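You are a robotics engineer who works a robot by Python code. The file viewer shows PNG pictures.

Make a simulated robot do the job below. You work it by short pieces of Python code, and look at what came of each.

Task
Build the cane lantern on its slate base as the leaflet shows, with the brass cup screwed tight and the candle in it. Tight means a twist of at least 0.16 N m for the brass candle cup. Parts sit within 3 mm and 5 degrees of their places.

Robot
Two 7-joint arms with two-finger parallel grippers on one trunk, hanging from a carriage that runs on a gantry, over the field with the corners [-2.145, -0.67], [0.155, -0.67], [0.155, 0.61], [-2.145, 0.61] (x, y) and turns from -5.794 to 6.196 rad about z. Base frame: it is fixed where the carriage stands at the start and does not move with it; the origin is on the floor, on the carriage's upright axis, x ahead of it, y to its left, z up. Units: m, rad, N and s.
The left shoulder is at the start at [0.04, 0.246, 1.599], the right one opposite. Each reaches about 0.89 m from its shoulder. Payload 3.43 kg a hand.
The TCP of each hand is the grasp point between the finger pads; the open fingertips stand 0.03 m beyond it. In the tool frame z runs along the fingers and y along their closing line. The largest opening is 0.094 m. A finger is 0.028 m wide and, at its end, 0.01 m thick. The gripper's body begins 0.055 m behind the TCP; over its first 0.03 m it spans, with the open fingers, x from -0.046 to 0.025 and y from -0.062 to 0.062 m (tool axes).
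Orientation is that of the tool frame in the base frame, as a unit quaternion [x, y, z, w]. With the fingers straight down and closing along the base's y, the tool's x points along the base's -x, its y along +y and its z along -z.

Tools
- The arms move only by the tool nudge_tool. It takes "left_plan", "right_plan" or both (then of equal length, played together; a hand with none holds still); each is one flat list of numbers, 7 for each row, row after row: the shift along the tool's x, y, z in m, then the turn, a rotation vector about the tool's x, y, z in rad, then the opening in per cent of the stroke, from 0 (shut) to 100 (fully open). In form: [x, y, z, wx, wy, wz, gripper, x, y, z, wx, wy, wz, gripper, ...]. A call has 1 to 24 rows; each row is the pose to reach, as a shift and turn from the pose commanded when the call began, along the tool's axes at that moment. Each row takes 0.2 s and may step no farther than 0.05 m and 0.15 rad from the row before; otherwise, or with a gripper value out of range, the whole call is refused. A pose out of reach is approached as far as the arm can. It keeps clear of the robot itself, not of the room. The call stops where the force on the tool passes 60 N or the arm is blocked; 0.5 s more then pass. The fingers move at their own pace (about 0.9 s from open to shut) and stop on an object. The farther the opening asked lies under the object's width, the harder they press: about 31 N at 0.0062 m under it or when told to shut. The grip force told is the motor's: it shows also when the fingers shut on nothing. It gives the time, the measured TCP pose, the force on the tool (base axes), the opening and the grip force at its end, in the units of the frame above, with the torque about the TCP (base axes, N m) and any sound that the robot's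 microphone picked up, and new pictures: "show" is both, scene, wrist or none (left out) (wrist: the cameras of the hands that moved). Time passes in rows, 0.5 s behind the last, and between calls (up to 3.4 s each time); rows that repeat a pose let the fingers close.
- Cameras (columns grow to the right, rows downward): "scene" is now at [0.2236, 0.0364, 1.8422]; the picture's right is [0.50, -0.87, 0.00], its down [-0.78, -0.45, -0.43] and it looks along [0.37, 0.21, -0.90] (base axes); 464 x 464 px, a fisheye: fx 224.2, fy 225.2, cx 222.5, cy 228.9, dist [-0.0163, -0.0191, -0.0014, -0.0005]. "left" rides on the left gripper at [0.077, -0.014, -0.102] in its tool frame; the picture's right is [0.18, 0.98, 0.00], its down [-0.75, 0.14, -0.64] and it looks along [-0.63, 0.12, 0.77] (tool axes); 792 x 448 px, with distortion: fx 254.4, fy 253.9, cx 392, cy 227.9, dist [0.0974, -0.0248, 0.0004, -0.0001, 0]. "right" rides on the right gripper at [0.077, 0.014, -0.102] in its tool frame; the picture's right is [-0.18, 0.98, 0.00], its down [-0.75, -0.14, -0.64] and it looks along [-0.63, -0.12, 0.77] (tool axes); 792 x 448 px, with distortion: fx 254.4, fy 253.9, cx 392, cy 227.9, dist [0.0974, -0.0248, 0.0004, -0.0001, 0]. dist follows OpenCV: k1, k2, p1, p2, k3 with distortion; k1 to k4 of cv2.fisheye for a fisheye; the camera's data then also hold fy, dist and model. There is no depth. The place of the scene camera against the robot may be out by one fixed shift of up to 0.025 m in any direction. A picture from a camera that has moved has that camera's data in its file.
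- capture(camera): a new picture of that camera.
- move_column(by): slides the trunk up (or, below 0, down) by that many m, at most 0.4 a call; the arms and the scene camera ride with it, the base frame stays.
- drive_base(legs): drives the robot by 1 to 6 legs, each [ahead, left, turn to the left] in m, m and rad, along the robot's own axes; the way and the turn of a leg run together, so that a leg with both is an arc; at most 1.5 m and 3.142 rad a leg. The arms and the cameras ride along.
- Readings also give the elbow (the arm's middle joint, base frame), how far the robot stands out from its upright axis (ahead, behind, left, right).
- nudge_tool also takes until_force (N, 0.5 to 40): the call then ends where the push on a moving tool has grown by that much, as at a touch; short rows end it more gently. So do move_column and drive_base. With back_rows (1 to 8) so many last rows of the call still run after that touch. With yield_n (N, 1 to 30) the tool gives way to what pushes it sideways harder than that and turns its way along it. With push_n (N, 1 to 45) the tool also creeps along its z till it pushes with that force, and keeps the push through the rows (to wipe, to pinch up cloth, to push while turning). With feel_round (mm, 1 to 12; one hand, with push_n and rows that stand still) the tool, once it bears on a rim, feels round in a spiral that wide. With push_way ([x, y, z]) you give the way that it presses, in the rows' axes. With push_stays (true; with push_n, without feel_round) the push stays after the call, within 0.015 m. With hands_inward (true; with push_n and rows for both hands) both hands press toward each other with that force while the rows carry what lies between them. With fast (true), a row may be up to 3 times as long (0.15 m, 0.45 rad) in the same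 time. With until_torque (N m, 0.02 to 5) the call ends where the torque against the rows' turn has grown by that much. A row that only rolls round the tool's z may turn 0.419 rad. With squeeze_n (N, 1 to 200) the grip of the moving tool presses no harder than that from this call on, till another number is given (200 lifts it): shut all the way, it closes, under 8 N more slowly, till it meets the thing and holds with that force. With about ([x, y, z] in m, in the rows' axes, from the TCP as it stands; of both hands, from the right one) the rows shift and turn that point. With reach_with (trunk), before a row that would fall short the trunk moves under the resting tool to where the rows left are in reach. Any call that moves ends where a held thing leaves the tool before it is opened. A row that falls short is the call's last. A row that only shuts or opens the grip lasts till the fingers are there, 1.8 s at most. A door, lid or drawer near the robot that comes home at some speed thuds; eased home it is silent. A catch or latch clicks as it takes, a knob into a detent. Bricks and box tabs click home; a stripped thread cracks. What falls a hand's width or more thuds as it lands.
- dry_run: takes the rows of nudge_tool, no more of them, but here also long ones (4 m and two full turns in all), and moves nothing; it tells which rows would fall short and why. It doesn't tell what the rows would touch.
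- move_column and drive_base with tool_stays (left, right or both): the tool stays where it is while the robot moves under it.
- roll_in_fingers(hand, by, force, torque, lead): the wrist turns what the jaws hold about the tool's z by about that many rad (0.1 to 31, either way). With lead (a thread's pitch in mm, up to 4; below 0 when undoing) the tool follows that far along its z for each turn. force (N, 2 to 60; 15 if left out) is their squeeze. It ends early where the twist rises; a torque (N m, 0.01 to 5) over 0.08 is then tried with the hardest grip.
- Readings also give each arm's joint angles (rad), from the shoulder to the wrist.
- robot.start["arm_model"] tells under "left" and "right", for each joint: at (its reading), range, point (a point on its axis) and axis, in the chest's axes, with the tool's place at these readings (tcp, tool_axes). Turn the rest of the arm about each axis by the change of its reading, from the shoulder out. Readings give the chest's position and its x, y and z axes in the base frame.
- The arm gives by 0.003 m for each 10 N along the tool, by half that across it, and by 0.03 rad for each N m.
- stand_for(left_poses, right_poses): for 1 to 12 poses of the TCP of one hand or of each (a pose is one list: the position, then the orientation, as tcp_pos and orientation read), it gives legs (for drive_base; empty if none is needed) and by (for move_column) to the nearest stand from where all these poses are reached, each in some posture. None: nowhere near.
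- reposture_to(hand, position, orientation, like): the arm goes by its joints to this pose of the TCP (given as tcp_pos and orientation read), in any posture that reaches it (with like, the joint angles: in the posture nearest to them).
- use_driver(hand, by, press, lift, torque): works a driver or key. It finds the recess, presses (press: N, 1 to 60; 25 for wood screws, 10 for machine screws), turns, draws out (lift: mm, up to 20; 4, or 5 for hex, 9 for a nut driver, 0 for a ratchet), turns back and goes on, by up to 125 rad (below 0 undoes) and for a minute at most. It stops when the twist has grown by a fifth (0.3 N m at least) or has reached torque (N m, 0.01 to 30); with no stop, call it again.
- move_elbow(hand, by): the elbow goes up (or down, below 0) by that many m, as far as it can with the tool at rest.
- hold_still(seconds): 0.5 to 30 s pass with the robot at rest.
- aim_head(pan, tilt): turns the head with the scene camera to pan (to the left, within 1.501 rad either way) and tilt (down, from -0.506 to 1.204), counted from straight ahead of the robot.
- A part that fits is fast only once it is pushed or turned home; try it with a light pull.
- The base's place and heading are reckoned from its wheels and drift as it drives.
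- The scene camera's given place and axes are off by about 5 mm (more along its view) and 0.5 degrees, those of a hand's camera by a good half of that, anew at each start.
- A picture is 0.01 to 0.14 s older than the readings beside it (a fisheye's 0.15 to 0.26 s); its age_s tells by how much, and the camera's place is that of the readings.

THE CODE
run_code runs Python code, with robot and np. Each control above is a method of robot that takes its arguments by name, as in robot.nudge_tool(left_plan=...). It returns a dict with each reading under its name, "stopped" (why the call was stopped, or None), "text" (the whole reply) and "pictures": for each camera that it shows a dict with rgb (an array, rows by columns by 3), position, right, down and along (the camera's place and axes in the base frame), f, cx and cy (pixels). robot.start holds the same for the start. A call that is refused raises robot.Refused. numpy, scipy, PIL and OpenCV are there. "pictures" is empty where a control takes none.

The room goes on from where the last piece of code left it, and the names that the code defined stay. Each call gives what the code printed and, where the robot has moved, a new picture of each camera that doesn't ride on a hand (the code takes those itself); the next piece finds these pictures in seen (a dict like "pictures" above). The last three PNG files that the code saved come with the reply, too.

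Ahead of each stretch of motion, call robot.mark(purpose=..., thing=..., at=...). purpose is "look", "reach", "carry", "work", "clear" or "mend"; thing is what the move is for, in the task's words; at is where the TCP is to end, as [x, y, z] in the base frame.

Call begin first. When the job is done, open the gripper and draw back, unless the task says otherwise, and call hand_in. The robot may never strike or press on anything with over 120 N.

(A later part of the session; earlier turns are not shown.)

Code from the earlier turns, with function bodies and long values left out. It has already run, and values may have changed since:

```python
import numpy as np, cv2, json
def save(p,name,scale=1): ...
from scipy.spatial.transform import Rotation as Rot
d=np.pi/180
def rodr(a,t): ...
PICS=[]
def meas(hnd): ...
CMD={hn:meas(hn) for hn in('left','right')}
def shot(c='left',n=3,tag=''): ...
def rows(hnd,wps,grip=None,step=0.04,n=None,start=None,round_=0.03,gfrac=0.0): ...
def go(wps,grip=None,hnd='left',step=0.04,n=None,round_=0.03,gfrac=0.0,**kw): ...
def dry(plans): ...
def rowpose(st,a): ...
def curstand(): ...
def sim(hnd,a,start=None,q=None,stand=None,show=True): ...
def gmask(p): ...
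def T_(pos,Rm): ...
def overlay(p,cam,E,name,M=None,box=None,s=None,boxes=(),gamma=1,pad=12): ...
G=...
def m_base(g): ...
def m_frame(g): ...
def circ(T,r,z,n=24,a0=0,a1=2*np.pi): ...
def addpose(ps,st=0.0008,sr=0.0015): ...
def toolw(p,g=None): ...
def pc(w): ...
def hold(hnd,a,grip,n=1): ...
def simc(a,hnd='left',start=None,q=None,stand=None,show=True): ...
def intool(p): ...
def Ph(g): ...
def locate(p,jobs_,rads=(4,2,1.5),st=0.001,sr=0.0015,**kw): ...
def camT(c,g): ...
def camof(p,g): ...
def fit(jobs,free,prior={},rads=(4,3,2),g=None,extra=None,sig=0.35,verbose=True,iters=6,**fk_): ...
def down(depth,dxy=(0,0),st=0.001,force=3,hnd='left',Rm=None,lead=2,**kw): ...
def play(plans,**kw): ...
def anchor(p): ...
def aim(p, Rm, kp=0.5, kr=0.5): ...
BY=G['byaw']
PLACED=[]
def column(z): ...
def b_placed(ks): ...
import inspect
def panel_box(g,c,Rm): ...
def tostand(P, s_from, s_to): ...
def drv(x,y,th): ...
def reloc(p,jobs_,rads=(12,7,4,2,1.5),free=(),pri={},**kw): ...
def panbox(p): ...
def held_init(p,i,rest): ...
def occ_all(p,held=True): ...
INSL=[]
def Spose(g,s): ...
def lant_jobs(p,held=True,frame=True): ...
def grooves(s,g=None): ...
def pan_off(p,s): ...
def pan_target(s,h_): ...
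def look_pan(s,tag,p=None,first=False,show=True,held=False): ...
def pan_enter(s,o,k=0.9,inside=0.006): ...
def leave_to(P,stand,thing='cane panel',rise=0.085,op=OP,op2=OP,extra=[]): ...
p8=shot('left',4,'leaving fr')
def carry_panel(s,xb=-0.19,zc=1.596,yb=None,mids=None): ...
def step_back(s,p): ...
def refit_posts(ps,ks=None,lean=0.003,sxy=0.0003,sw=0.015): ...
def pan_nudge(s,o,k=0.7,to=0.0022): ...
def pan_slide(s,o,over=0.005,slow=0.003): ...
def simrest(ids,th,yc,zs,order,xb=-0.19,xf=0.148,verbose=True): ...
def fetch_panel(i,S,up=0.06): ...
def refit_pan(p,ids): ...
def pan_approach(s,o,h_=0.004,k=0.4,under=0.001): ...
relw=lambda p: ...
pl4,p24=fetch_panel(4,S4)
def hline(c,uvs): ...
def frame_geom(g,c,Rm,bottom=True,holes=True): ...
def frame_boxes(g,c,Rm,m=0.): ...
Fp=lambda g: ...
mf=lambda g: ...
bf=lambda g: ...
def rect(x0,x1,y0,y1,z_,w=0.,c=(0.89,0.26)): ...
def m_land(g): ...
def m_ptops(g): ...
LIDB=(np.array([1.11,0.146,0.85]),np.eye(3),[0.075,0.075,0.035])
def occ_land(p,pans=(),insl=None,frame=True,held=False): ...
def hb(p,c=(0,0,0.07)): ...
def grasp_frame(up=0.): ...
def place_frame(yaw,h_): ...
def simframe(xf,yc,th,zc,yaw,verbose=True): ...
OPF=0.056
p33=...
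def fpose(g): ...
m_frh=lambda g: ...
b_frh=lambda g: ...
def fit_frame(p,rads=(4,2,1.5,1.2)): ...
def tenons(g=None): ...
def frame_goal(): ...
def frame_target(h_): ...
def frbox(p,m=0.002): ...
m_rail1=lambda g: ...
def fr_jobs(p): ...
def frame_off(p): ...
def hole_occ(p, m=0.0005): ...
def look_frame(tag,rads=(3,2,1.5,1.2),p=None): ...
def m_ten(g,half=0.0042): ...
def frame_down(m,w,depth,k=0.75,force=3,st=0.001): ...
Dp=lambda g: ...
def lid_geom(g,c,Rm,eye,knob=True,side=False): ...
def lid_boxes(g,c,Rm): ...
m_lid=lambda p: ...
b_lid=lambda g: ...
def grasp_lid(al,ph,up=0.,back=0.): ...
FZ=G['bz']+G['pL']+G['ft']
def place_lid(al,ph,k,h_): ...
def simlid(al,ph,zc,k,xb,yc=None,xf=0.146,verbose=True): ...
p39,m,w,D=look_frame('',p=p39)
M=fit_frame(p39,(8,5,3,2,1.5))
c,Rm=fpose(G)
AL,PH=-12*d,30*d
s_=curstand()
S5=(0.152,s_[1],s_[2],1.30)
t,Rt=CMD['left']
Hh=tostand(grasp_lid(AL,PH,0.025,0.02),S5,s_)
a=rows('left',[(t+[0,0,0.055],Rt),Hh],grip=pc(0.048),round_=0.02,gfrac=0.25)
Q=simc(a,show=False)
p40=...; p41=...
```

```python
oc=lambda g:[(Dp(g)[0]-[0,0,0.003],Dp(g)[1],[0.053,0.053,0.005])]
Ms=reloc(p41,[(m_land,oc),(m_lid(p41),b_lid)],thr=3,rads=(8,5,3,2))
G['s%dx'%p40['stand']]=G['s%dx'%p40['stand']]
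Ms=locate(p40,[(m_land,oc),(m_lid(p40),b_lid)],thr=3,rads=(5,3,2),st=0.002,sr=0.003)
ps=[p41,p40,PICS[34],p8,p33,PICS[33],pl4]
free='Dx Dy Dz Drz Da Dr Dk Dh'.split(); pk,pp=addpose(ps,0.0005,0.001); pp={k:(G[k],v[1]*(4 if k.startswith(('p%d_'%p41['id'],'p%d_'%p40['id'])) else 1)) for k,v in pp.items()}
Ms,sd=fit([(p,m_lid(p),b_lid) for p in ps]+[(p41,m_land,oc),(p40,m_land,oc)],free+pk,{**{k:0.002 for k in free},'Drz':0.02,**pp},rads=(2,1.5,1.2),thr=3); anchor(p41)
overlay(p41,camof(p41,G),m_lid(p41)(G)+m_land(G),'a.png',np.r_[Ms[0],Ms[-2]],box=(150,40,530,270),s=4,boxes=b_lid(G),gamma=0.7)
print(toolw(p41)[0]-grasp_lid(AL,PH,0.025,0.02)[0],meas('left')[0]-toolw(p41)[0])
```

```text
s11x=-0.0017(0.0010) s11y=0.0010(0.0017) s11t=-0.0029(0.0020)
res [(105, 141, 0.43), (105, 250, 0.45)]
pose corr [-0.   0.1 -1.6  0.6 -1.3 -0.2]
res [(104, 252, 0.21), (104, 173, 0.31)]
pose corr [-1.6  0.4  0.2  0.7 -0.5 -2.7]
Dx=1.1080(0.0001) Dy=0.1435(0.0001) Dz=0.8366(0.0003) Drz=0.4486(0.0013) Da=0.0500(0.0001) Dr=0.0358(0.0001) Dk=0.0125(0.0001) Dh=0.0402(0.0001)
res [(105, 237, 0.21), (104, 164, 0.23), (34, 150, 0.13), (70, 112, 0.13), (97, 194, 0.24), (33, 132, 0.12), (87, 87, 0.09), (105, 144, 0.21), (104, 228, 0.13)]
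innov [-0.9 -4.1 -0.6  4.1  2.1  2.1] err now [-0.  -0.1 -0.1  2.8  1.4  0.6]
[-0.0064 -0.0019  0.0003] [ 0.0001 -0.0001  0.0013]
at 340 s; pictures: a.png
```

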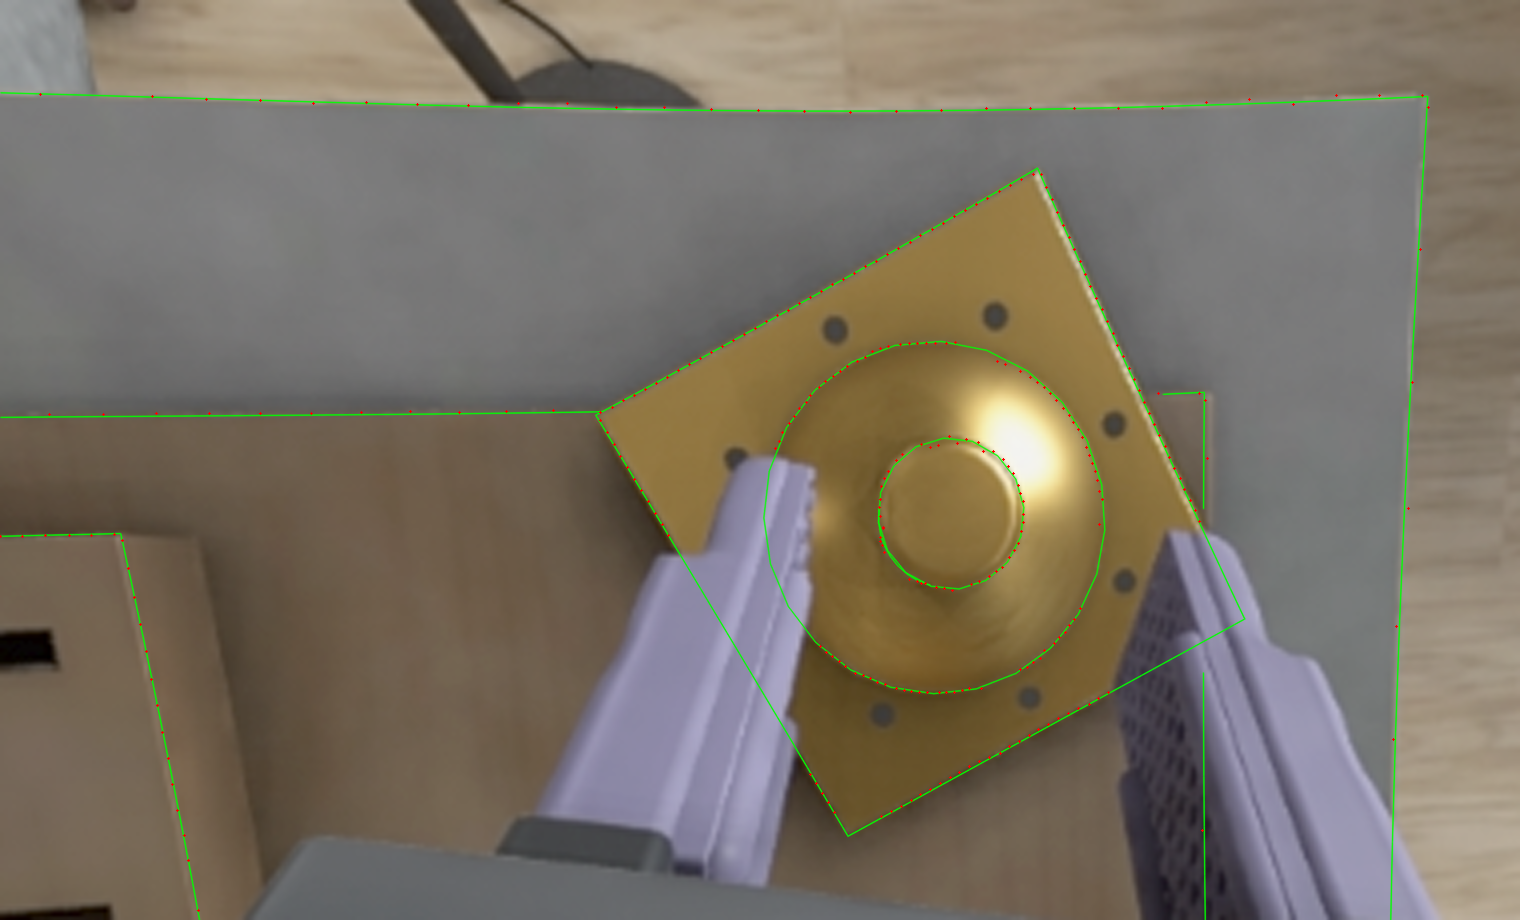

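```python
g_=aim(*grasp_lid(AL,PH),0.3,0.3); a=hold('left',rows('left',[g_],step=0.018),0); Q=simc(a)
def lpose(g): return Ph(g),Rot.from_rotvec([g['hrx'],g['hry'],g['hrz']]).as_matrix()@RL0
m_lidh=lambda g:lid_geom(g,*lpose(g),camT('left',g)['position']); b_lidh=lambda g:lid_boxes(g,*lpose(g))
def fit_lid(p,rads=(4,2,1.5,1.2),sr=0.01):
    q=intool(p); q['mask']=gmask(p)
    Ms,sd=fit([(q,m_lidh,b_lidh)],['hx','hy','hz','hrx','hry','hrz'],{'hx':0.001,'hy':0.001,'hz':0.001,'hrx':sr,'hry':sr,'hrz':sr},rads=rads,thr=3); return Ms[0]
if 'every row' in dry({'left':a})['text']:
    play({'left':a}); p42=shot('left',6,'lid held')
    Ms=locate(p42,[(m_land,oc)],thr=3,rads=(5,3,2),st=0.0012,sr=0.003); anchor(p42)
    t,Rt=toolw(p42); c,Rm=Dp(G); RL0=Rt.as_matrix().T@Rm; h_=Rt.inv().apply(c-t); G.update(hx=h_[0],hy=h_[1],hz=h_[2],hrx=0.,hry=0.,hrz=0.); print(h_)
    M=fit_lid(p42,(6,4,2,1.5)); overlay(p42,camT('left',G),m_lidh(G),'a.png',M,box=(230,40,560,290),s=4,boxes=b_lidh(G),gamma=0.7); print('knob centre in tool',(Ph(G)+lpose(G)[1][:,2]*0.0335).round(4))
```

```text
[-0.05  1.54 -0.54  0.9  -0.67 -0.01 -0.85] err 0.0000 elbow [0.74 0.32 1.27] tcp [1.084 0.146 0.924] leaf 0.251 
[ 0.04  1.46 -0.5   0.8  -0.71 -0.05 -0.99] err 0.0001 elbow [0.73 0.31 1.25] tcp [1.09  0.146 0.91 ] leaf 0.243 
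[ 0.15  1.38 -0.51  0.68 -0.72 -0.08 -1.12] err 0.0001 elbow [0.73 0.3  1.23] tcp [1.095 0.146 0.895] leaf 0.240 
[ 0.22  1.34 -0.52  0.62 -0.73 -0.09 -1.18] err 0.0001 elbow [0.73 0.29 1.22] tcp [1.098 0.146 0.888] leaf 0.240 
[ 0.22  1.34 -0.52  0.62 -0.73 -0.09 -1.18] err 0.0001 elbow [0.73 0.29 1.22] tcp [1.098 0.146 0.888] leaf 0.240 
every row is in reach
t 342.5 stopped None tcp [1.0973 0.1435 0.8883] yaw 167.93 z [ 0.4887 -0.0999 -0.8667] F [0.0, -0.1, -0.2] M [0.04, -0.04, -0.05] open 0.025 31.2 q [ 0.25  1.33 -0.55  0.6  -0.73 -0.1  -1.2 ]
res [(106, 93, 0.27)]
pose corr [ 0.1 -0.7 -0.8  1.7 -2.4  1.3]
innov [-1.8 -1.2 -1.5  6.6 -0.7  0.7] err now [-0.9 -0.7 -0.9  5.1 -0.7  0.6]
[-0.0149 -0.0013  0.0495]
hx=-0.0151(0.0001) hy=0.0001(0.0000) hz=0.0488(0.0001) hrx=-0.0086(0.0022) hry=-0.0099(0.0018) hrz=-0.0039(0.0015)
res [(1106, 236, 0.17)]
knob centre in tool [ 0.002  -0.0004  0.02  ]
at 343 s; pictures: scene, a.png
```

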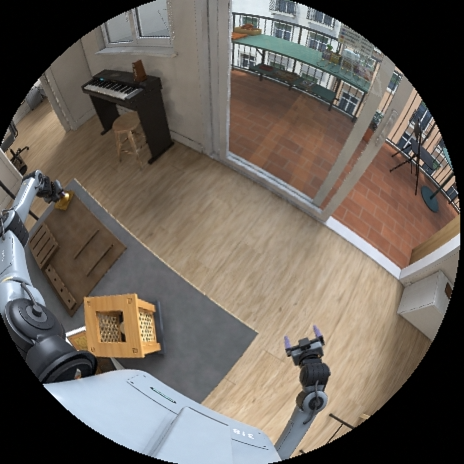

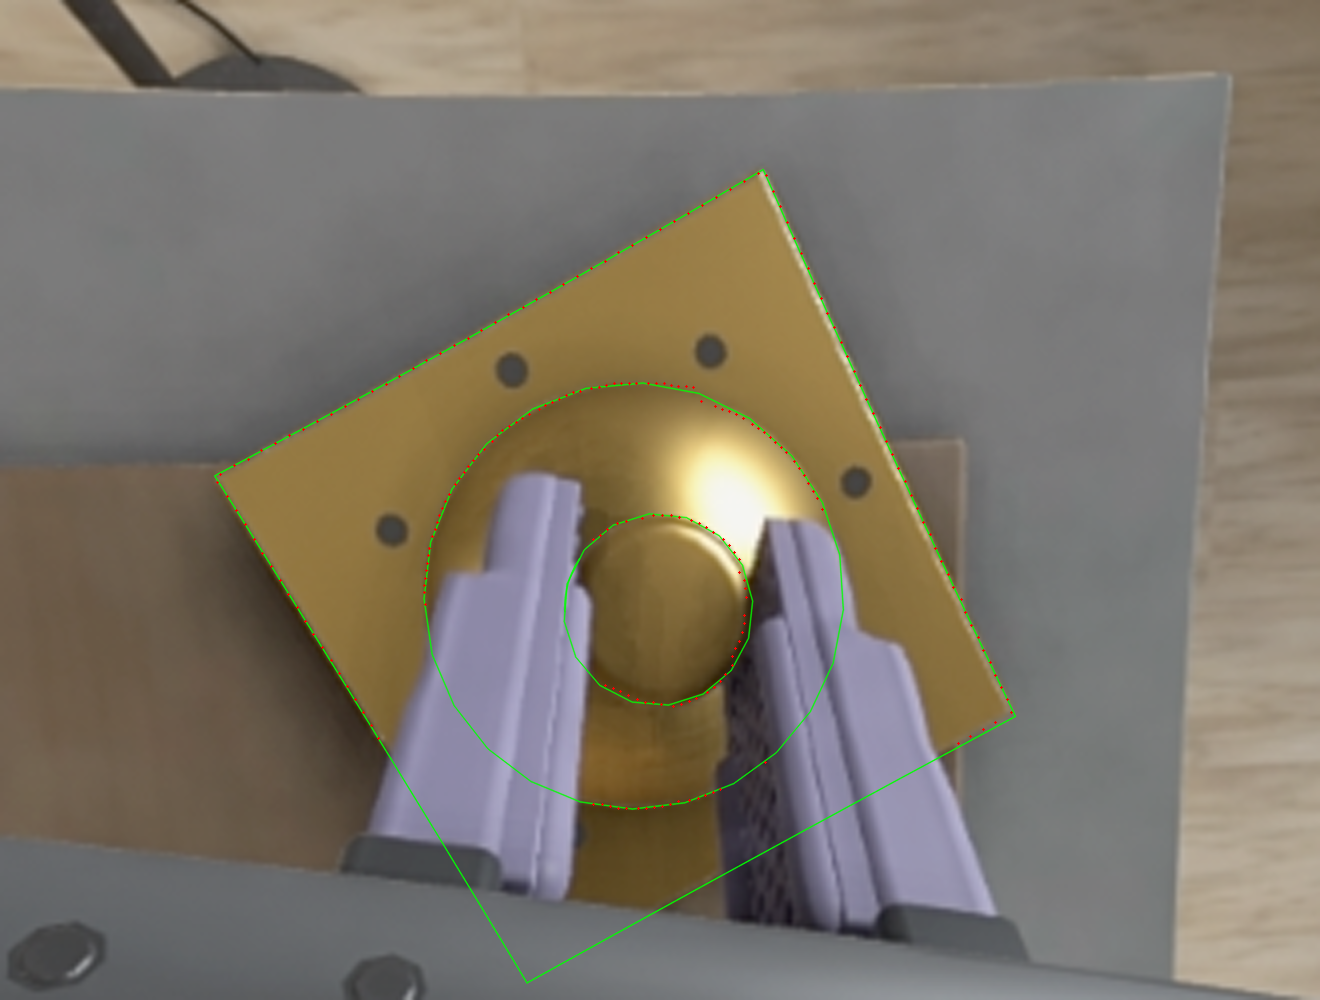

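```python
def lid_target(h_):
    # h_: underside of the lid's plate above the frame's top
    Rw=Rot.from_matrix(rodr([0,0,1],G['frz']+np.pi/2)@lpose(G)[1].T); return np.array([G['fx'],G['fy'],G['fz']+G['Dt']+h_])-Rw.apply(Ph(G)),Rw
s_=curstand(); ZC=1.535; Sm=(s_[0],s_[1],s_[2],ZC); SB=(-0.15,s_[1],s_[2],ZC)
P0=tostand(CMD['left'],s_,Sm); Hh=tostand(lid_target(0.035),SB,Sm); a=rows('left',[Hh],start=P0); Q=sim('left',a,P0,None,Sm,True)
sim('left',rows('left',[lid_target(0)],start=lid_target(0.035)),lid_target(0.035),Q[-1],SB,True)
if 'every row' in dry({'left':a})['text']:
    robot.mark(purpose='carry',thing='brass lid',at=[float(x) for x in lid_target(0)[0]])
    column(ZC); p43=shot('left',6,'lid lifted'); M=fit_lid(p43,(6,4,2,1.5),0.02); overlay(p43,camT('left',G),m_lidh(G),'a.png',M,box=(230,40,560,290),s=4,boxes=b_lidh(G),gamma=0.7)
```

```text
[-0.05  1.44 -0.48  0.83 -0.66 -0.07 -0.93] 0.0000 elbow [0.732 0.315 1.476]
[-0.39  1.65 -0.54  1.13 -0.45 -0.04 -0.49] 0.0000 elbow [0.738 0.312 1.536]
[-0.41  1.79 -0.71  1.33 -0.34 -0.1  -0.25] 0.0000 elbow [0.736 0.298 1.573]
[-0.39  1.86 -0.8   1.49 -0.31 -0.19 -0.13] 0.0000 elbow [0.733 0.292 1.596]
[-0.37  1.91 -0.86  1.64 -0.3  -0.27 -0.04] 0.0001 elbow [0.729 0.288 1.611]
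[-0.35  1.94 -0.9   1.76 -0.31 -0.36  0.04] 0.0000 elbow [0.726 0.286 1.623]
[-0.34  1.97 -0.92  1.88 -0.33 -0.45  0.12] 0.0000 elbow [0.724 0.285 1.63 ]
[-0.33  1.97 -0.93  1.99 -0.37 -0.54  0.2 ] 0.0000 elbow [0.723 0.285 1.633]
[-0.33  1.97 -0.93  2.08 -0.42 -0.63  0.28] 0.0000 elbow [0.724 0.286 1.632]
[-0.33  1.95 -0.92  2.17 -0.49 -0.72  0.38] 0.0000 elbow [0.725 0.288 1.626]
[-0.33  1.91 -0.9   2.25 -0.6  -0.81  0.49] 0.0001 elbow [0.729 0.292 1.614]
[-0.33  1.88 -0.88  2.29 -0.67 -0.86  0.56] 0.0000 elbow [0.731 0.294 1.605]
[-0.35  1.82 -0.87  2.25 -0.67 -0.88  0.53] 0.0000 elbow [0.436 0.301 1.586]
[-0.36  1.76 -0.86  2.2  -0.66 -0.9   0.5 ] 0.0000 elbow [0.438 0.307 1.566]
every row is in reach
['trunk travel left (down, up): [-0.688, 0.093]'] None
t 346.0 stopped None tcp [1.0966 0.1455 1.1227] yaw 168.06 z [ 0.4889 -0.0994 -0.8667] F [0.3, -0.7, -1.8] M [0.0, 0.0, -0.02] open 0.025 31.4 q [ 0.24  1.35 -0.55  0.61 -0.74 -0.09 -1.18]
hx=-0.0152(0.0001) hy=0.0000(0.0000) hz=0.0489(0.0002) hrx=-0.0161(0.0020) hry=0.0017(0.0019) hrz=-0.0087(0.0017)
res [(1107, 236, 0.21)]
at 346 s; pictures: scene, a.png
```

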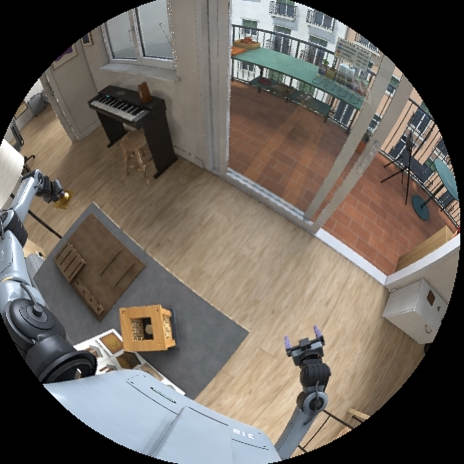

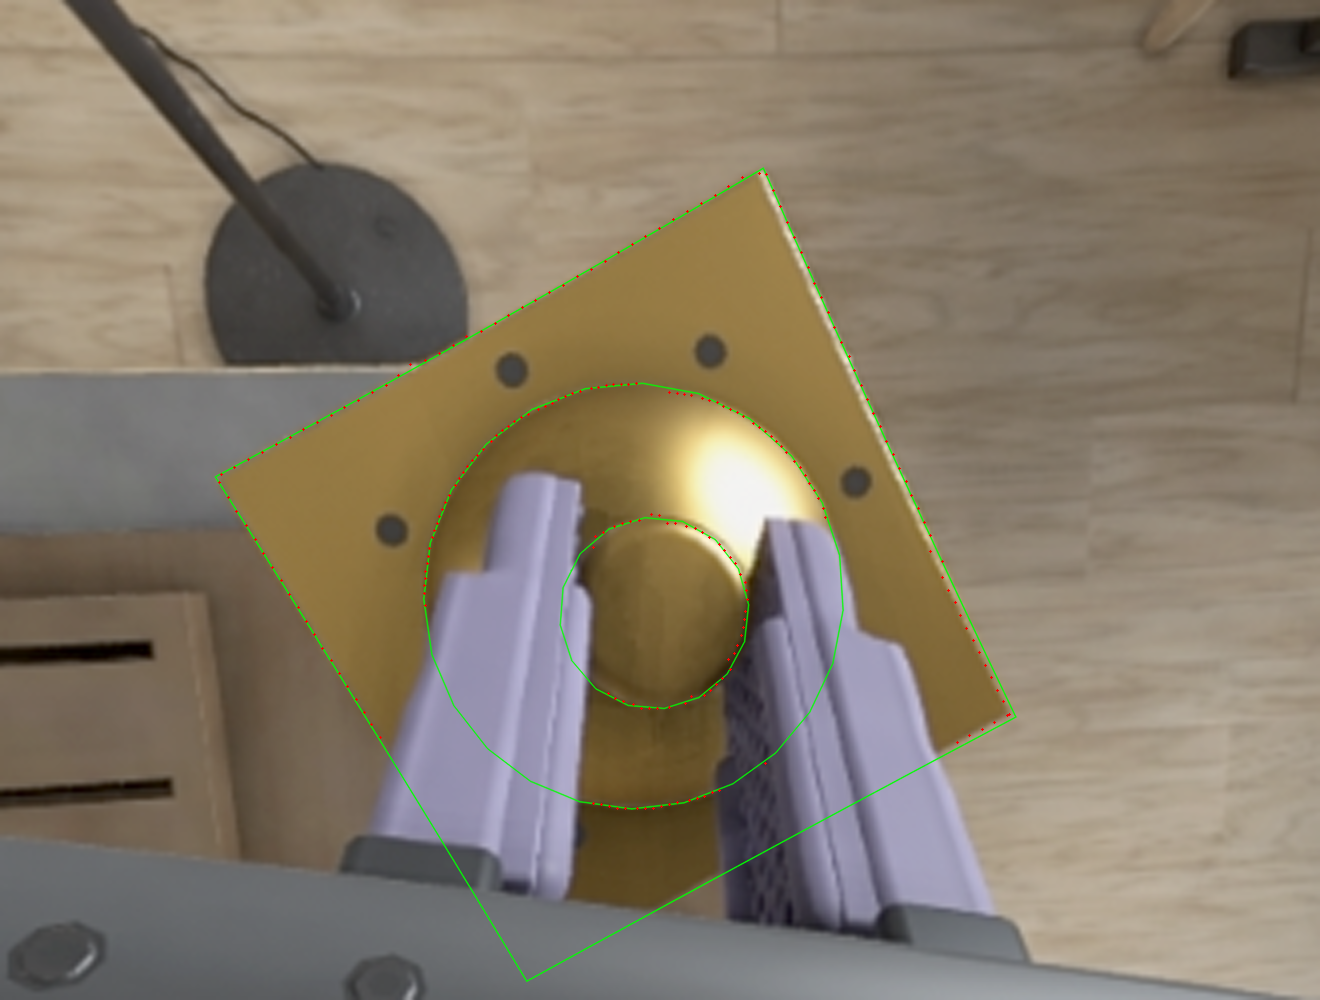

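```python
G.update(Dv=0.042,Dw=0.0026)
def lid_dots(g,c,Rm):
    E=[]
    for k in range(8):
        an=np.pi/8+k*np.pi/4; E+=circ(T_(c+Rm@[g['Dv']*np.cos(an),g['Dv']*np.sin(an),0.0001],Rm),g['Dw'],0,8)
    return E
print('lid z in tool',RL0[:,2])
zl=RL0[:,2]*[1,0,1]; zl/=np.linalg.norm(zl); RL0=Rot.from_rotvec(np.cross(RL0[:,2],zl)).as_matrix()@RL0; G.update(hrx=0.,hry=0.,hrz=0.)
m_lidh=lambda g:lid_geom(g,*lpose(g),camT('left',g)['position'],knob=False)+lid_dots(g,*lpose(g))
qs=[intool(p) for p in(p42,p43)]
for q,p in zip(qs,(p42,p43)): q['mask']=gmask(p)
Ms,sd=fit([(q,m_lidh) for q in qs],['hx','hy','hz','hrx','hry','hrz','Dv','Dw'],{'hx':0.001,'hy':0.001,'hz':0.001,'hrx':0.004,'hry':0.004,'hrz':0.006,'Dv':0.002,'Dw':0.001},rads=(2.5,2,1.5,1.2),thr=3)
overlay(p43,camT('left',G),m_lidh(G),'c.png',Ms[1],box=(230,40,560,290),s=4,gamma=0.7); print('knob centre in tool',(Ph(G)+lpose(G)[1][:,2]*0.0335).round(4))
s_=curstand(); SB=(-0.15,s_[1],s_[2],s_[3]); Hh=tostand(lid_target(0.032),SB,s_); a=rows('left',[Hh],step=0.038)
if 'every row' in dry({'left':a})['text']:
    play({'left':a}); p44=shot('left',5,'lid in'); save(p44,'a.png',2)
```

```text
lid z in tool [ 0.4999 -0.0059 -0.866 ]
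hx=-0.0151(0.0001) hy=0.0002(0.0001) hz=0.0489(0.0001) hrx=-0.0060(0.0030) hry=-0.0001(0.0031) hrz=-0.0052(0.0016) Dv=0.0420(0.0020) Dw=0.0026(0.0010)
res [(1106, 188, 0.16), (1107, 187, 0.25)]
knob centre in tool [ 0.0016 -0.      0.0199]
every row is in reach
t 348.9 stopped None tcp [0.7148 0.2602 1.1111] yaw -171.25 z [ 0.4939  0.0786 -0.866 ] F [-0.6, 0.6, -0.9] M [-0.02, 0.0, 0.01] open 0.025 31.3 q [-0.22  1.86 -0.98  2.27 -0.64 -0.86  0.5 ]
at 349 s; pictures: scene, c.png, a.png
```

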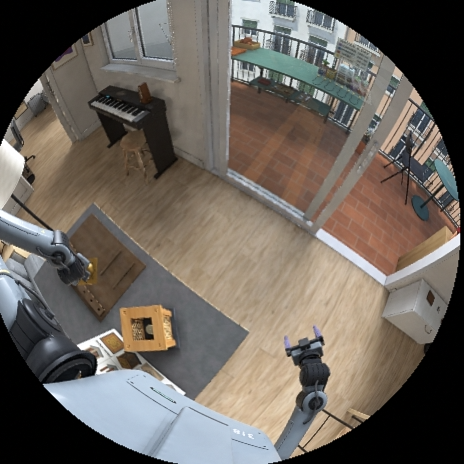

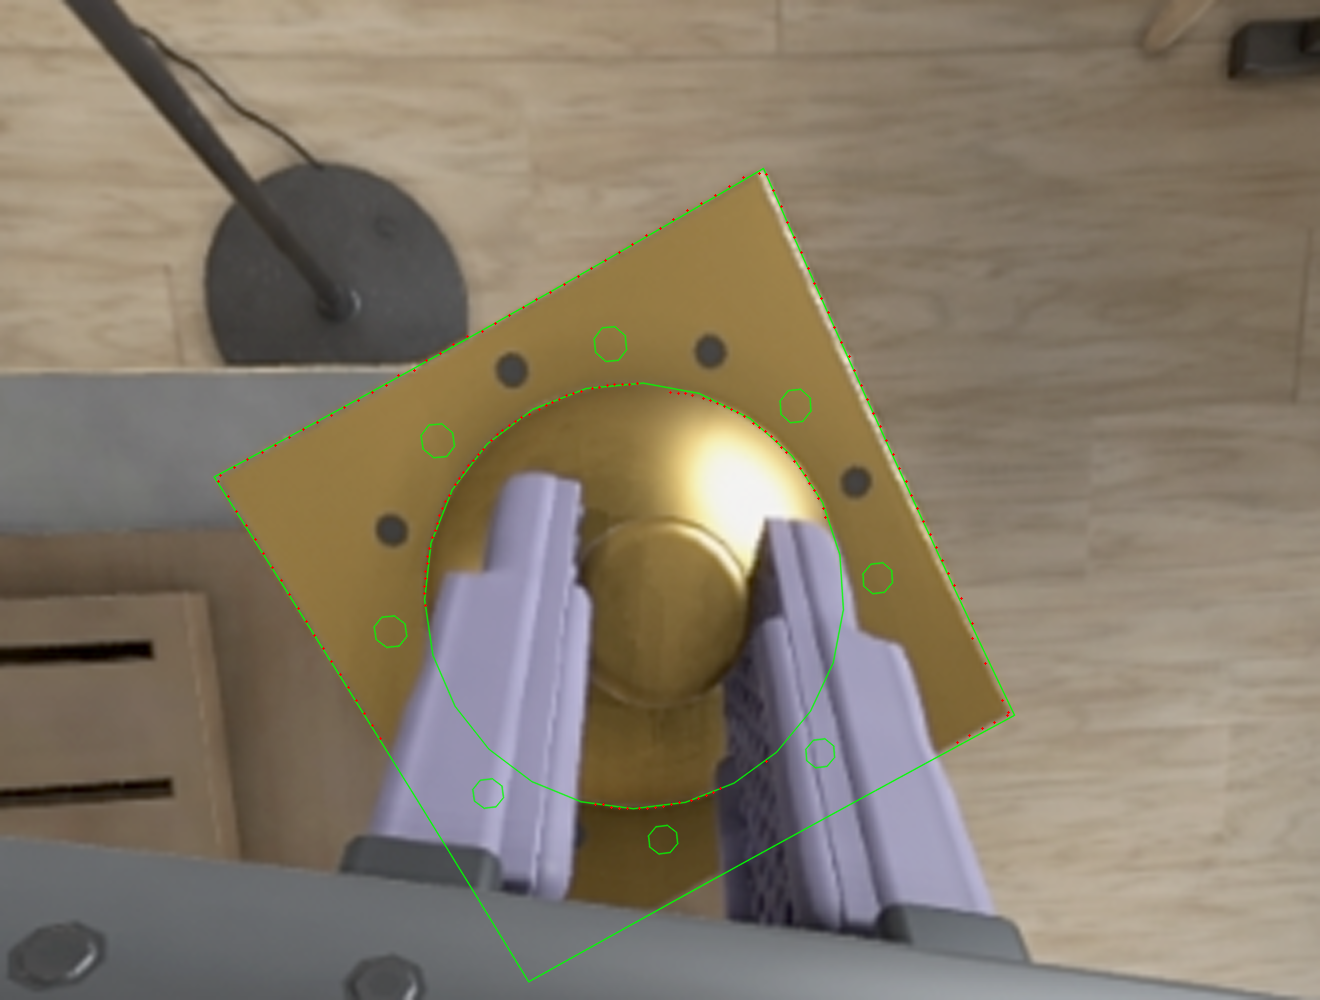

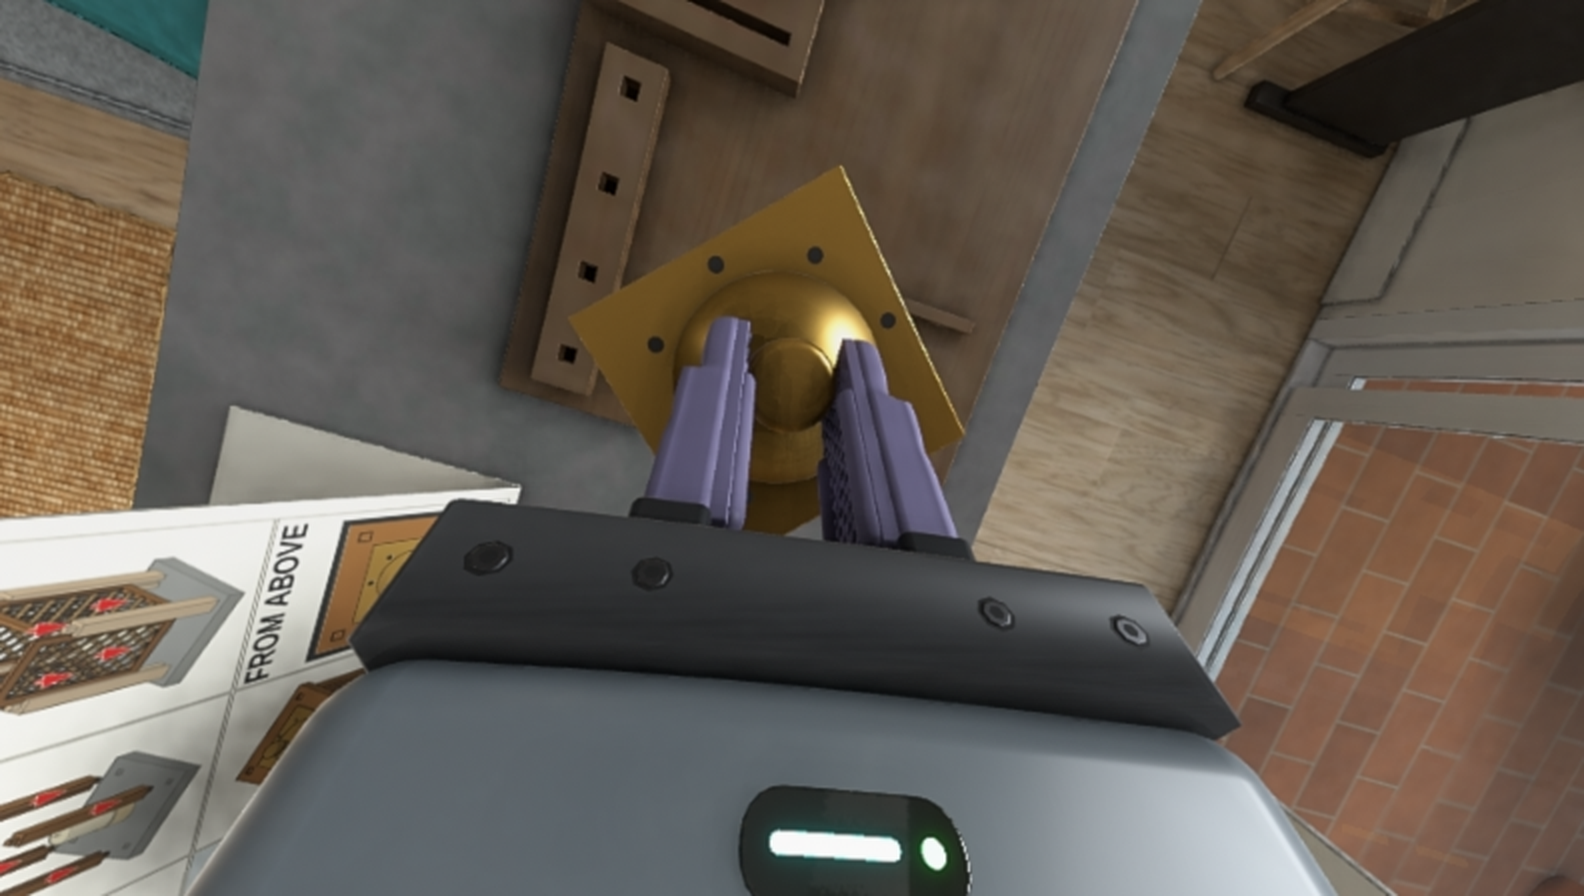

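```python
exec(inspect.getsource(lid_dots).replace('np.pi/8+k','k'))
qs=[intool(p) for p in(p42,p43,p44)]
for q,p in zip(qs,(p42,p43,p44)): q['mask']=gmask(p)
Ms,sd=fit([(q,m_lidh) for q in qs],['hx','hy','hz','hrx','hry','hrz','Dv','Dw'],{'hx':0.001,'hy':0.001,'hz':0.001,'hrx':(0,0.004),'hry':(0,0.004),'hrz':0.006,'Dv':0.002,'Dw':0.001},rads=(2.5,2,1.5,1.2),thr=3)
def lidbox(p):
    def f(g): t,Rt=toolw(p,g); c,Rm=lpose(g); Rm=Rt.as_matrix()@Rm; return [(t+Rt.apply(c)-Rm[:,2]*0.002,Rm,[0.052,0.052,0.004])]
    return f
def lid_jobs(p,held=True):
    h_=lidbox(p) if held else (lambda g:[]); oc=occ_land(p,frame=True,held=h_); oc0=lambda g:[b for b in oc(g) if b is not LIDB]
    return [(m_frame,h_),(m_land,oc0),(m_rail1,oc0),(m_base,lambda g:b_placed(PLACED)(g)+frame_boxes(g,*Fp(g),m=0.002)+[panel_box(g,*Spose(g,s)) for s in INSL]+h_(g))]
Ms=locate(p44,lid_jobs(p44)[1:3],thr=3,rads=(5,3,2,1.5),st=0.002,sr=0.003); anchor(p44)
s_=curstand(); dv=lid_target(0.032)[0]-toolw(p44)[0]; print(dv); assert abs(dv[2])<0.006
drv(s_[0]+dv[0],s_[1]+dv[1],s_[2]); p45=shot('left',6,'lid over')
jb=lid_jobs(p45); Ms=reloc(p45,jb,thr=3,rads=(9,6,4,2,1.5))
overlay(p45,camof(p45,G),m_frame(G)+m_land(G),'a.png',np.concatenate(Ms),box=(0,0,792,300),s=2,boxes=lidbox(p45)(G),gamma=0.8)
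```

```text
hx=-0.0151(0.0001) hy=0.0002(0.0000) hz=0.0489(0.0001) hrx=-0.0085(0.0027) hry=-0.0013(0.0027) hrz=-0.0070(0.0013) Dv=0.0425(0.0001) Dw=0.0027(0.0000)
res [(1106, 223, 0.15), (1107, 216, 0.2), (1108, 212, 0.2)]
res [(108, 298, 0.22)]
pose corr [ 0.5  0.2 -0.6 -1.  -0.6  3.6]
innov [ 0.3 -1.6 -1.1 -5.  -0.5  0.1] err now [ 0.3 -0.5 -0.3 -3.5 -0.1 -1.6]
[-0.2987  0.0014  0.001 ]
leg [-0.0387 -0.2962  0.    ]
trunk travel left (down, up): [-0.691, 0.09]
robot x, y, heading: [-0.1498, 0.3093, -1.44]
stand [-0.1493  0.3103 -1.4423  1.538 ] -82.64047200266397
t 351.0 stopped None tcp [0.4181 0.2634 1.112 ] yaw -171.16 z [ 0.4936  0.0811 -0.8659] F [-0.2, -0.1, -1.7] M [0.01, -0.01, 0.01] open 0.025 31.0 q [-0.22  1.86 -0.98  2.27 -0.64 -0.86  0.5 ]
cmd-meas [-0.0023  0.0013 -0.0009]
s12x=-0.0002(0.0010) s12y=0.0003(0.0010) s12t=0.0034(0.0020)
res [(109, 162, 0.11), (109, 67, 0.27), (109, 42, 0.19)]
pose corr [ 0.  -0.  -1.1 -2.3 -1.   0.2]
at 351 s; pictures: scene, a.png
```

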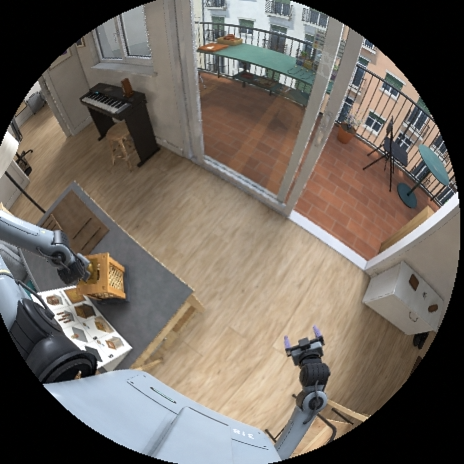

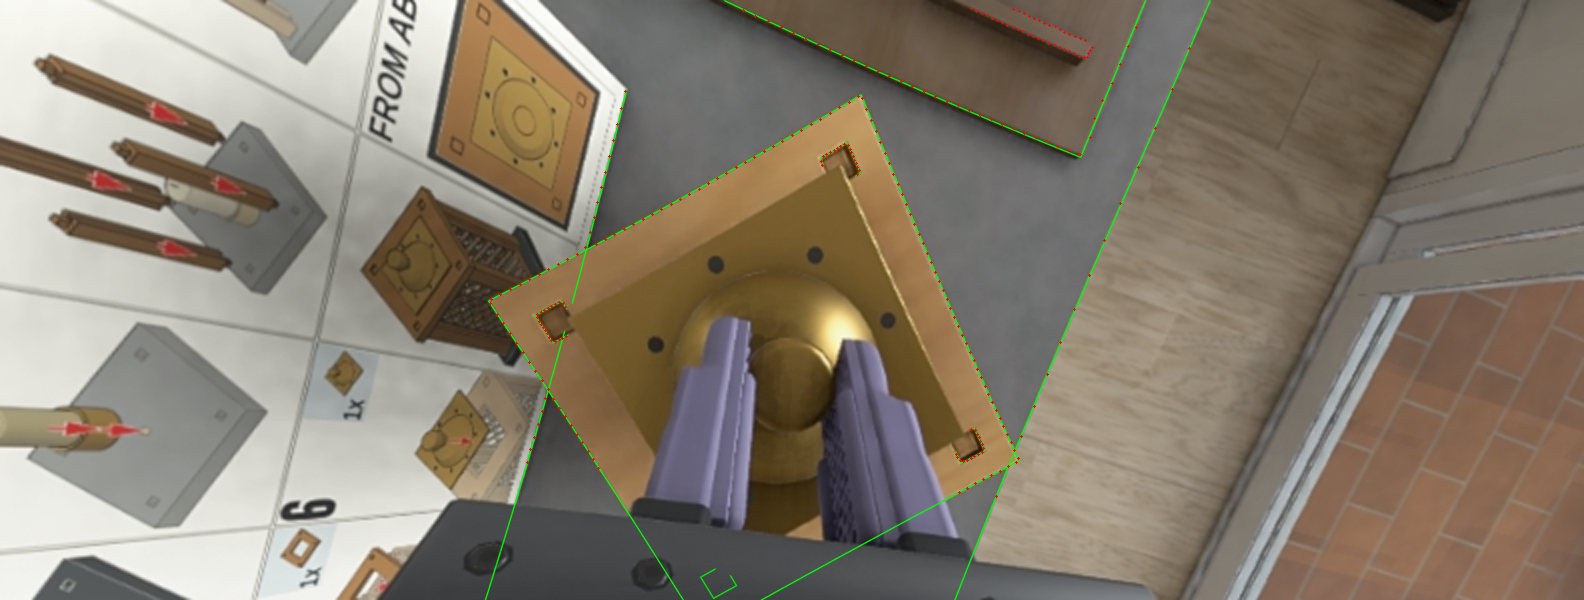

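```python
def lid_off(p):
    t,Rt=toolw(p); c,Rm=lpose(G); c=t+Rt.apply(c); Rm=Rt.as_matrix()@Rm; plug=c-Rm[:,2]*G['Dq']; F_=np.array([G['fx'],G['fy'],G['fz']]); rv=Rot.from_matrix(Rm@rodr([0,0,1],G['frz']+np.pi/2).T).as_rotvec()
    off=np.r_[(plug-F_)[:2],c[2]-G['Dt']-G['fz']]; print('plug off, plate gap (mm)',(off*1000).round(2),'tilt/yaw mrad',(rv*1000).round(1)); return off,rv
def look_lid(tag,p=None,fr=False):
    p=p or shot('left',6,tag); jb=lid_jobs(p); pk,pp=addpose([p],0.0015,0.003); fk2=['fx','fy','frz'] if fr else []
    Ms,sd=fit([(p,)+j for j in jb],pk+fk2,{**pp,'fx':0.0005,'fy':0.0005,'frz':0.004},rads=(4,2,1.5,1.2),thr=3); anchor(p)
    overlay(p,camof(p,G),m_frame(G),'a.png',Ms[0],box=(200,10,570,300),s=3,boxes=lidbox(p)(G),gamma=0.8); return (p,)+lid_off(p)
p45,off,rv=look_lid('',p45,True)
e=aim(*lid_target(0.0105),0.3,0.4); r=go([(e[0]+[0,0,0.008],e[1]),e],step=0.008,round_=0.004,until_force=4)
p46,off,rv=look_lid('lid at')
```

```text
fx=0.4259(0.0003) fy=0.2637(0.0003) frz=-0.7558(0.0011)
res [(109, 162, 0.09), (109, 66, 0.21), (109, 43, 0.19)]
innov [ 1.8 -0.4  0.4 -2.4 -1.7  0.1] err now [ 0.  -0.   0.2 -1.7 -1.2  0. ]
plug off, plate gap (mm) [ 3.12  2.37 31.24] tilt/yaw mrad [-7.2 -1.3  5.6]
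t 352.8 stopped None tcp [0.4128 0.2625 1.0904] yaw -171.78 z [ 0.4898  0.0845 -0.8677] F [-0.8, 0.5, -1.7] M [-0.02, 0.01, 0.0] open 0.025 31.5 q [-0.23  1.78 -0.96  2.22 -0.65 -0.88  0.47]
res [(110, 204, 0.12), (110, 56, 0.27), (110, 10, 0.22)]
innov [-1.6  1.5 -0.6  0.8  5.4 -2.9] err now [-0.8  0.7 -0.4  0.6  4.1 -1.6]
plug off, plate gap (mm) [-1.94  1.52  9.76] tilt/yaw mrad [ 1.4  5.9 -2.9]
at 353 s; pictures: scene, a.png
```

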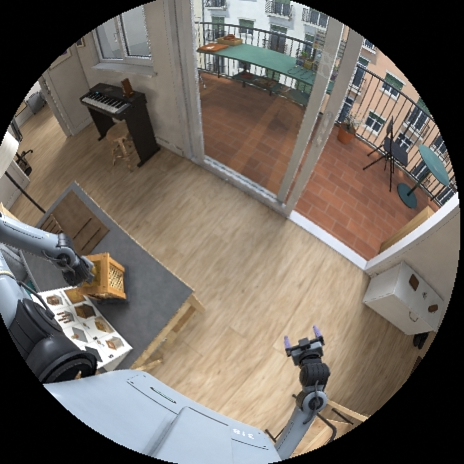

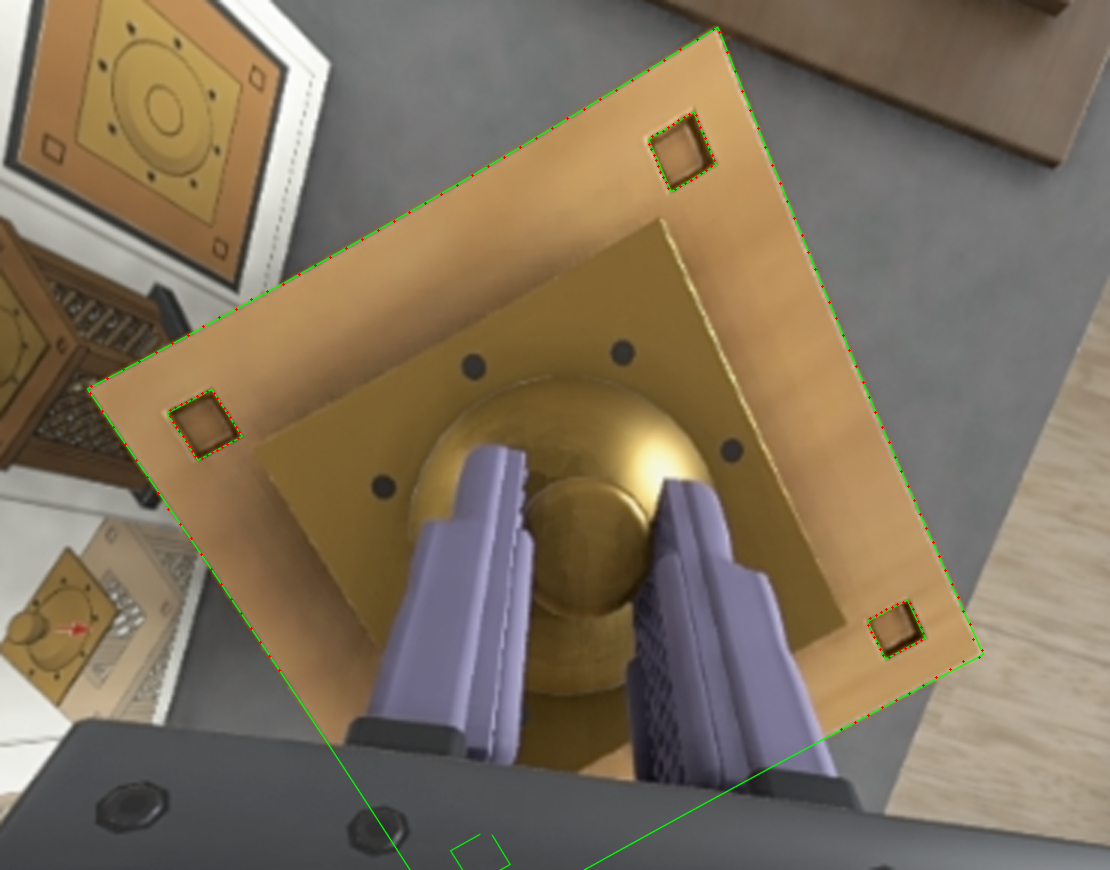

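```python
r=down(off[2]+0.003,-0.68*off[:2],st=0.001,force=4,lead=1); p47,off,rv=look_lid('lid down')
```

```text
stopped in row 11 (left hand): the force on the tool changed by as much as was asked; the commanded pose now lies on the row's line, as far along as the tool got
t 355.5 stopped stopped in row 11 (left hand): the force on the tool changed by as much as was asked; the commanded pose now lies on the row's line, as far along as the tool got tcp [0.4164 0.2616 1.0836] yaw -171.91 z [ 0.4882  0.0839 -0.8687] F [-0.5, 0.4, -1.7] M [0.04, 0.07, 0.02] open 0.025 30.7 q [-0.24  1.76 -0.96  2.2  -0.65 -0.88  0.45]
res [(111, 207, 0.14), (111, 50, 0.3), (111, 6, 0.2)]
innov [ 0.2  0.3 -1.3 -0.7  3.9 -0.9] err now [ 0.1  0.2 -0.4 -0.6  3.1 -0.6]
plug off, plate gap (mm) [0.32 0.01 2.08] tilt/yaw mrad [ 0.2  5.7 -2.2]
at 355 s; pictures: scene, a.png
```

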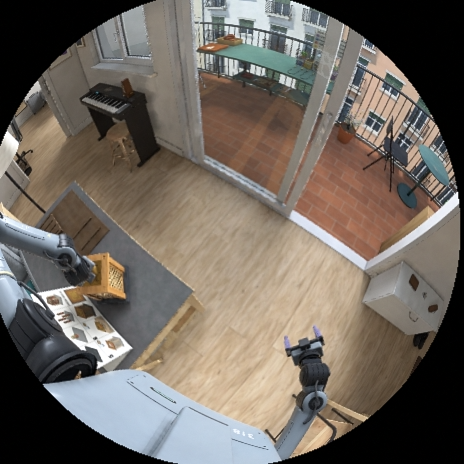

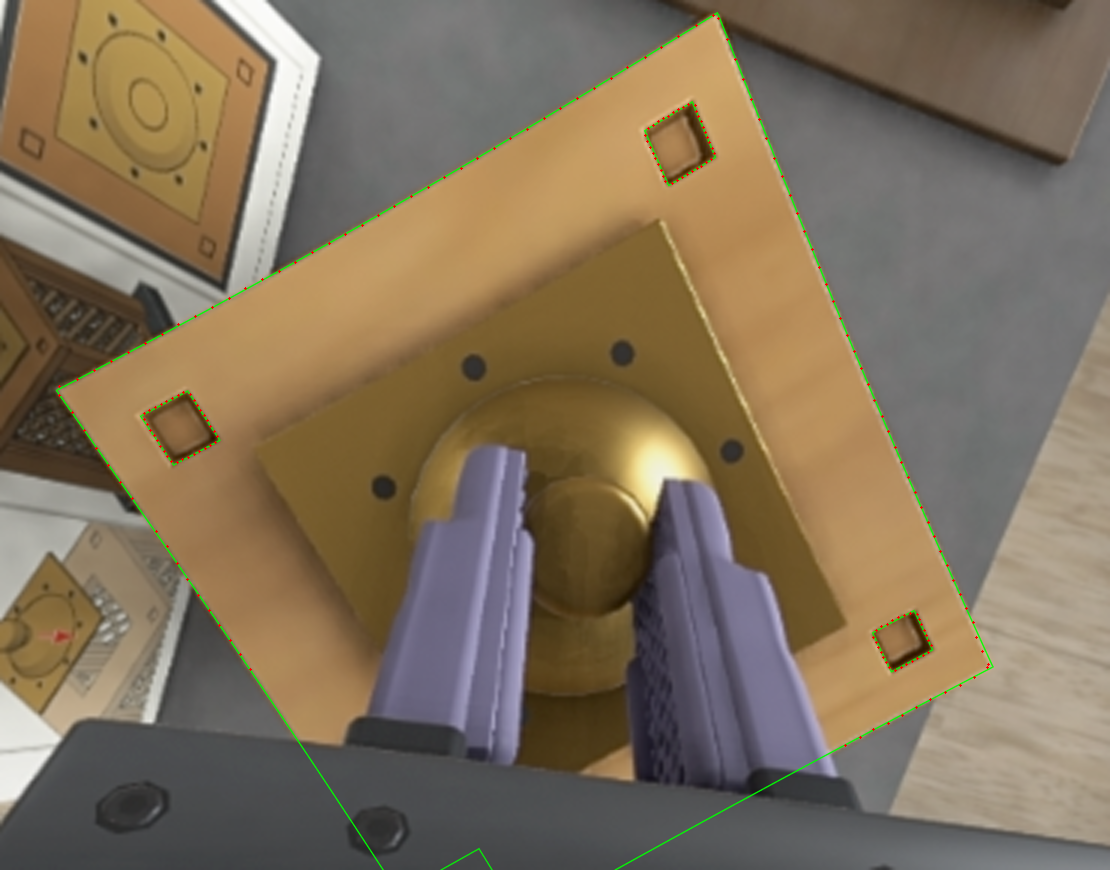

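```python
t,Rt=CMD['left']; END=(t+[-0.05,-0.008,0.11],Rt)
robot.mark(purpose='clear',thing='brass lid',at=[float(x) for x in END[0]])
play({'left':np.array([[0,0,0,0,0,0,pc(0.06)]])}); p48=shot('left',6,'lid released')
q=intool(p48); q['mask']=gmask(p48); G['hz']+=0.0012; G['hx']-=0.0007
Ms,sd=fit([(q,m_lidh)],['hx','hy','hz','hrx','hry','hrz'],{'hx':0.002,'hy':0.002,'hz':0.002,'hrx':0.015,'hry':0.015,'hrz':0.015},rads=(6,4,2,1.5,1.2),thr=3)
overlay(p48,camT('left',G),m_lidh(G),'b.png',Ms[0],box=(200,10,570,300),s=3,gamma=0.8)
p48,off,rv=look_lid('',p48,True)
```

```text
t 356.8 stopped None tcp [0.4169 0.2616 1.0833] yaw -171.91 z [ 0.4882  0.0839 -0.8687] F [1.0, 0.0, 0.1] M [0.0, -0.02, -0.01] open 0.0597 0.1 q [-0.24  1.76 -0.96  2.19 -0.65 -0.88  0.45]
hx=-0.0158(0.0001) hy=-0.0002(0.0001) hz=0.0488(0.0001) hrx=0.0038(0.0090) hry=-0.0174(0.0073) hrz=-0.0125(0.0041)
res [(1112, 206, 0.3)]
fx=0.4257(0.0003) fy=0.2636(0.0003) frz=-0.7575(0.0012)
res [(112, 180, 0.14), (112, 50, 0.16), (112, 6, 0.31)]
innov [ 0.6 -0.2 -0.6  0.5  2.9 -2.8] err now [ 0.5 -0.1 -0.3  0.4  2.4 -2.2]
plug off, plate gap (mm) [0.13 0.05 1.61] tilt/yaw mrad [ 6.7 22.5  8.3]
at 357 s; pictures: scene, b.png, a.png
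```

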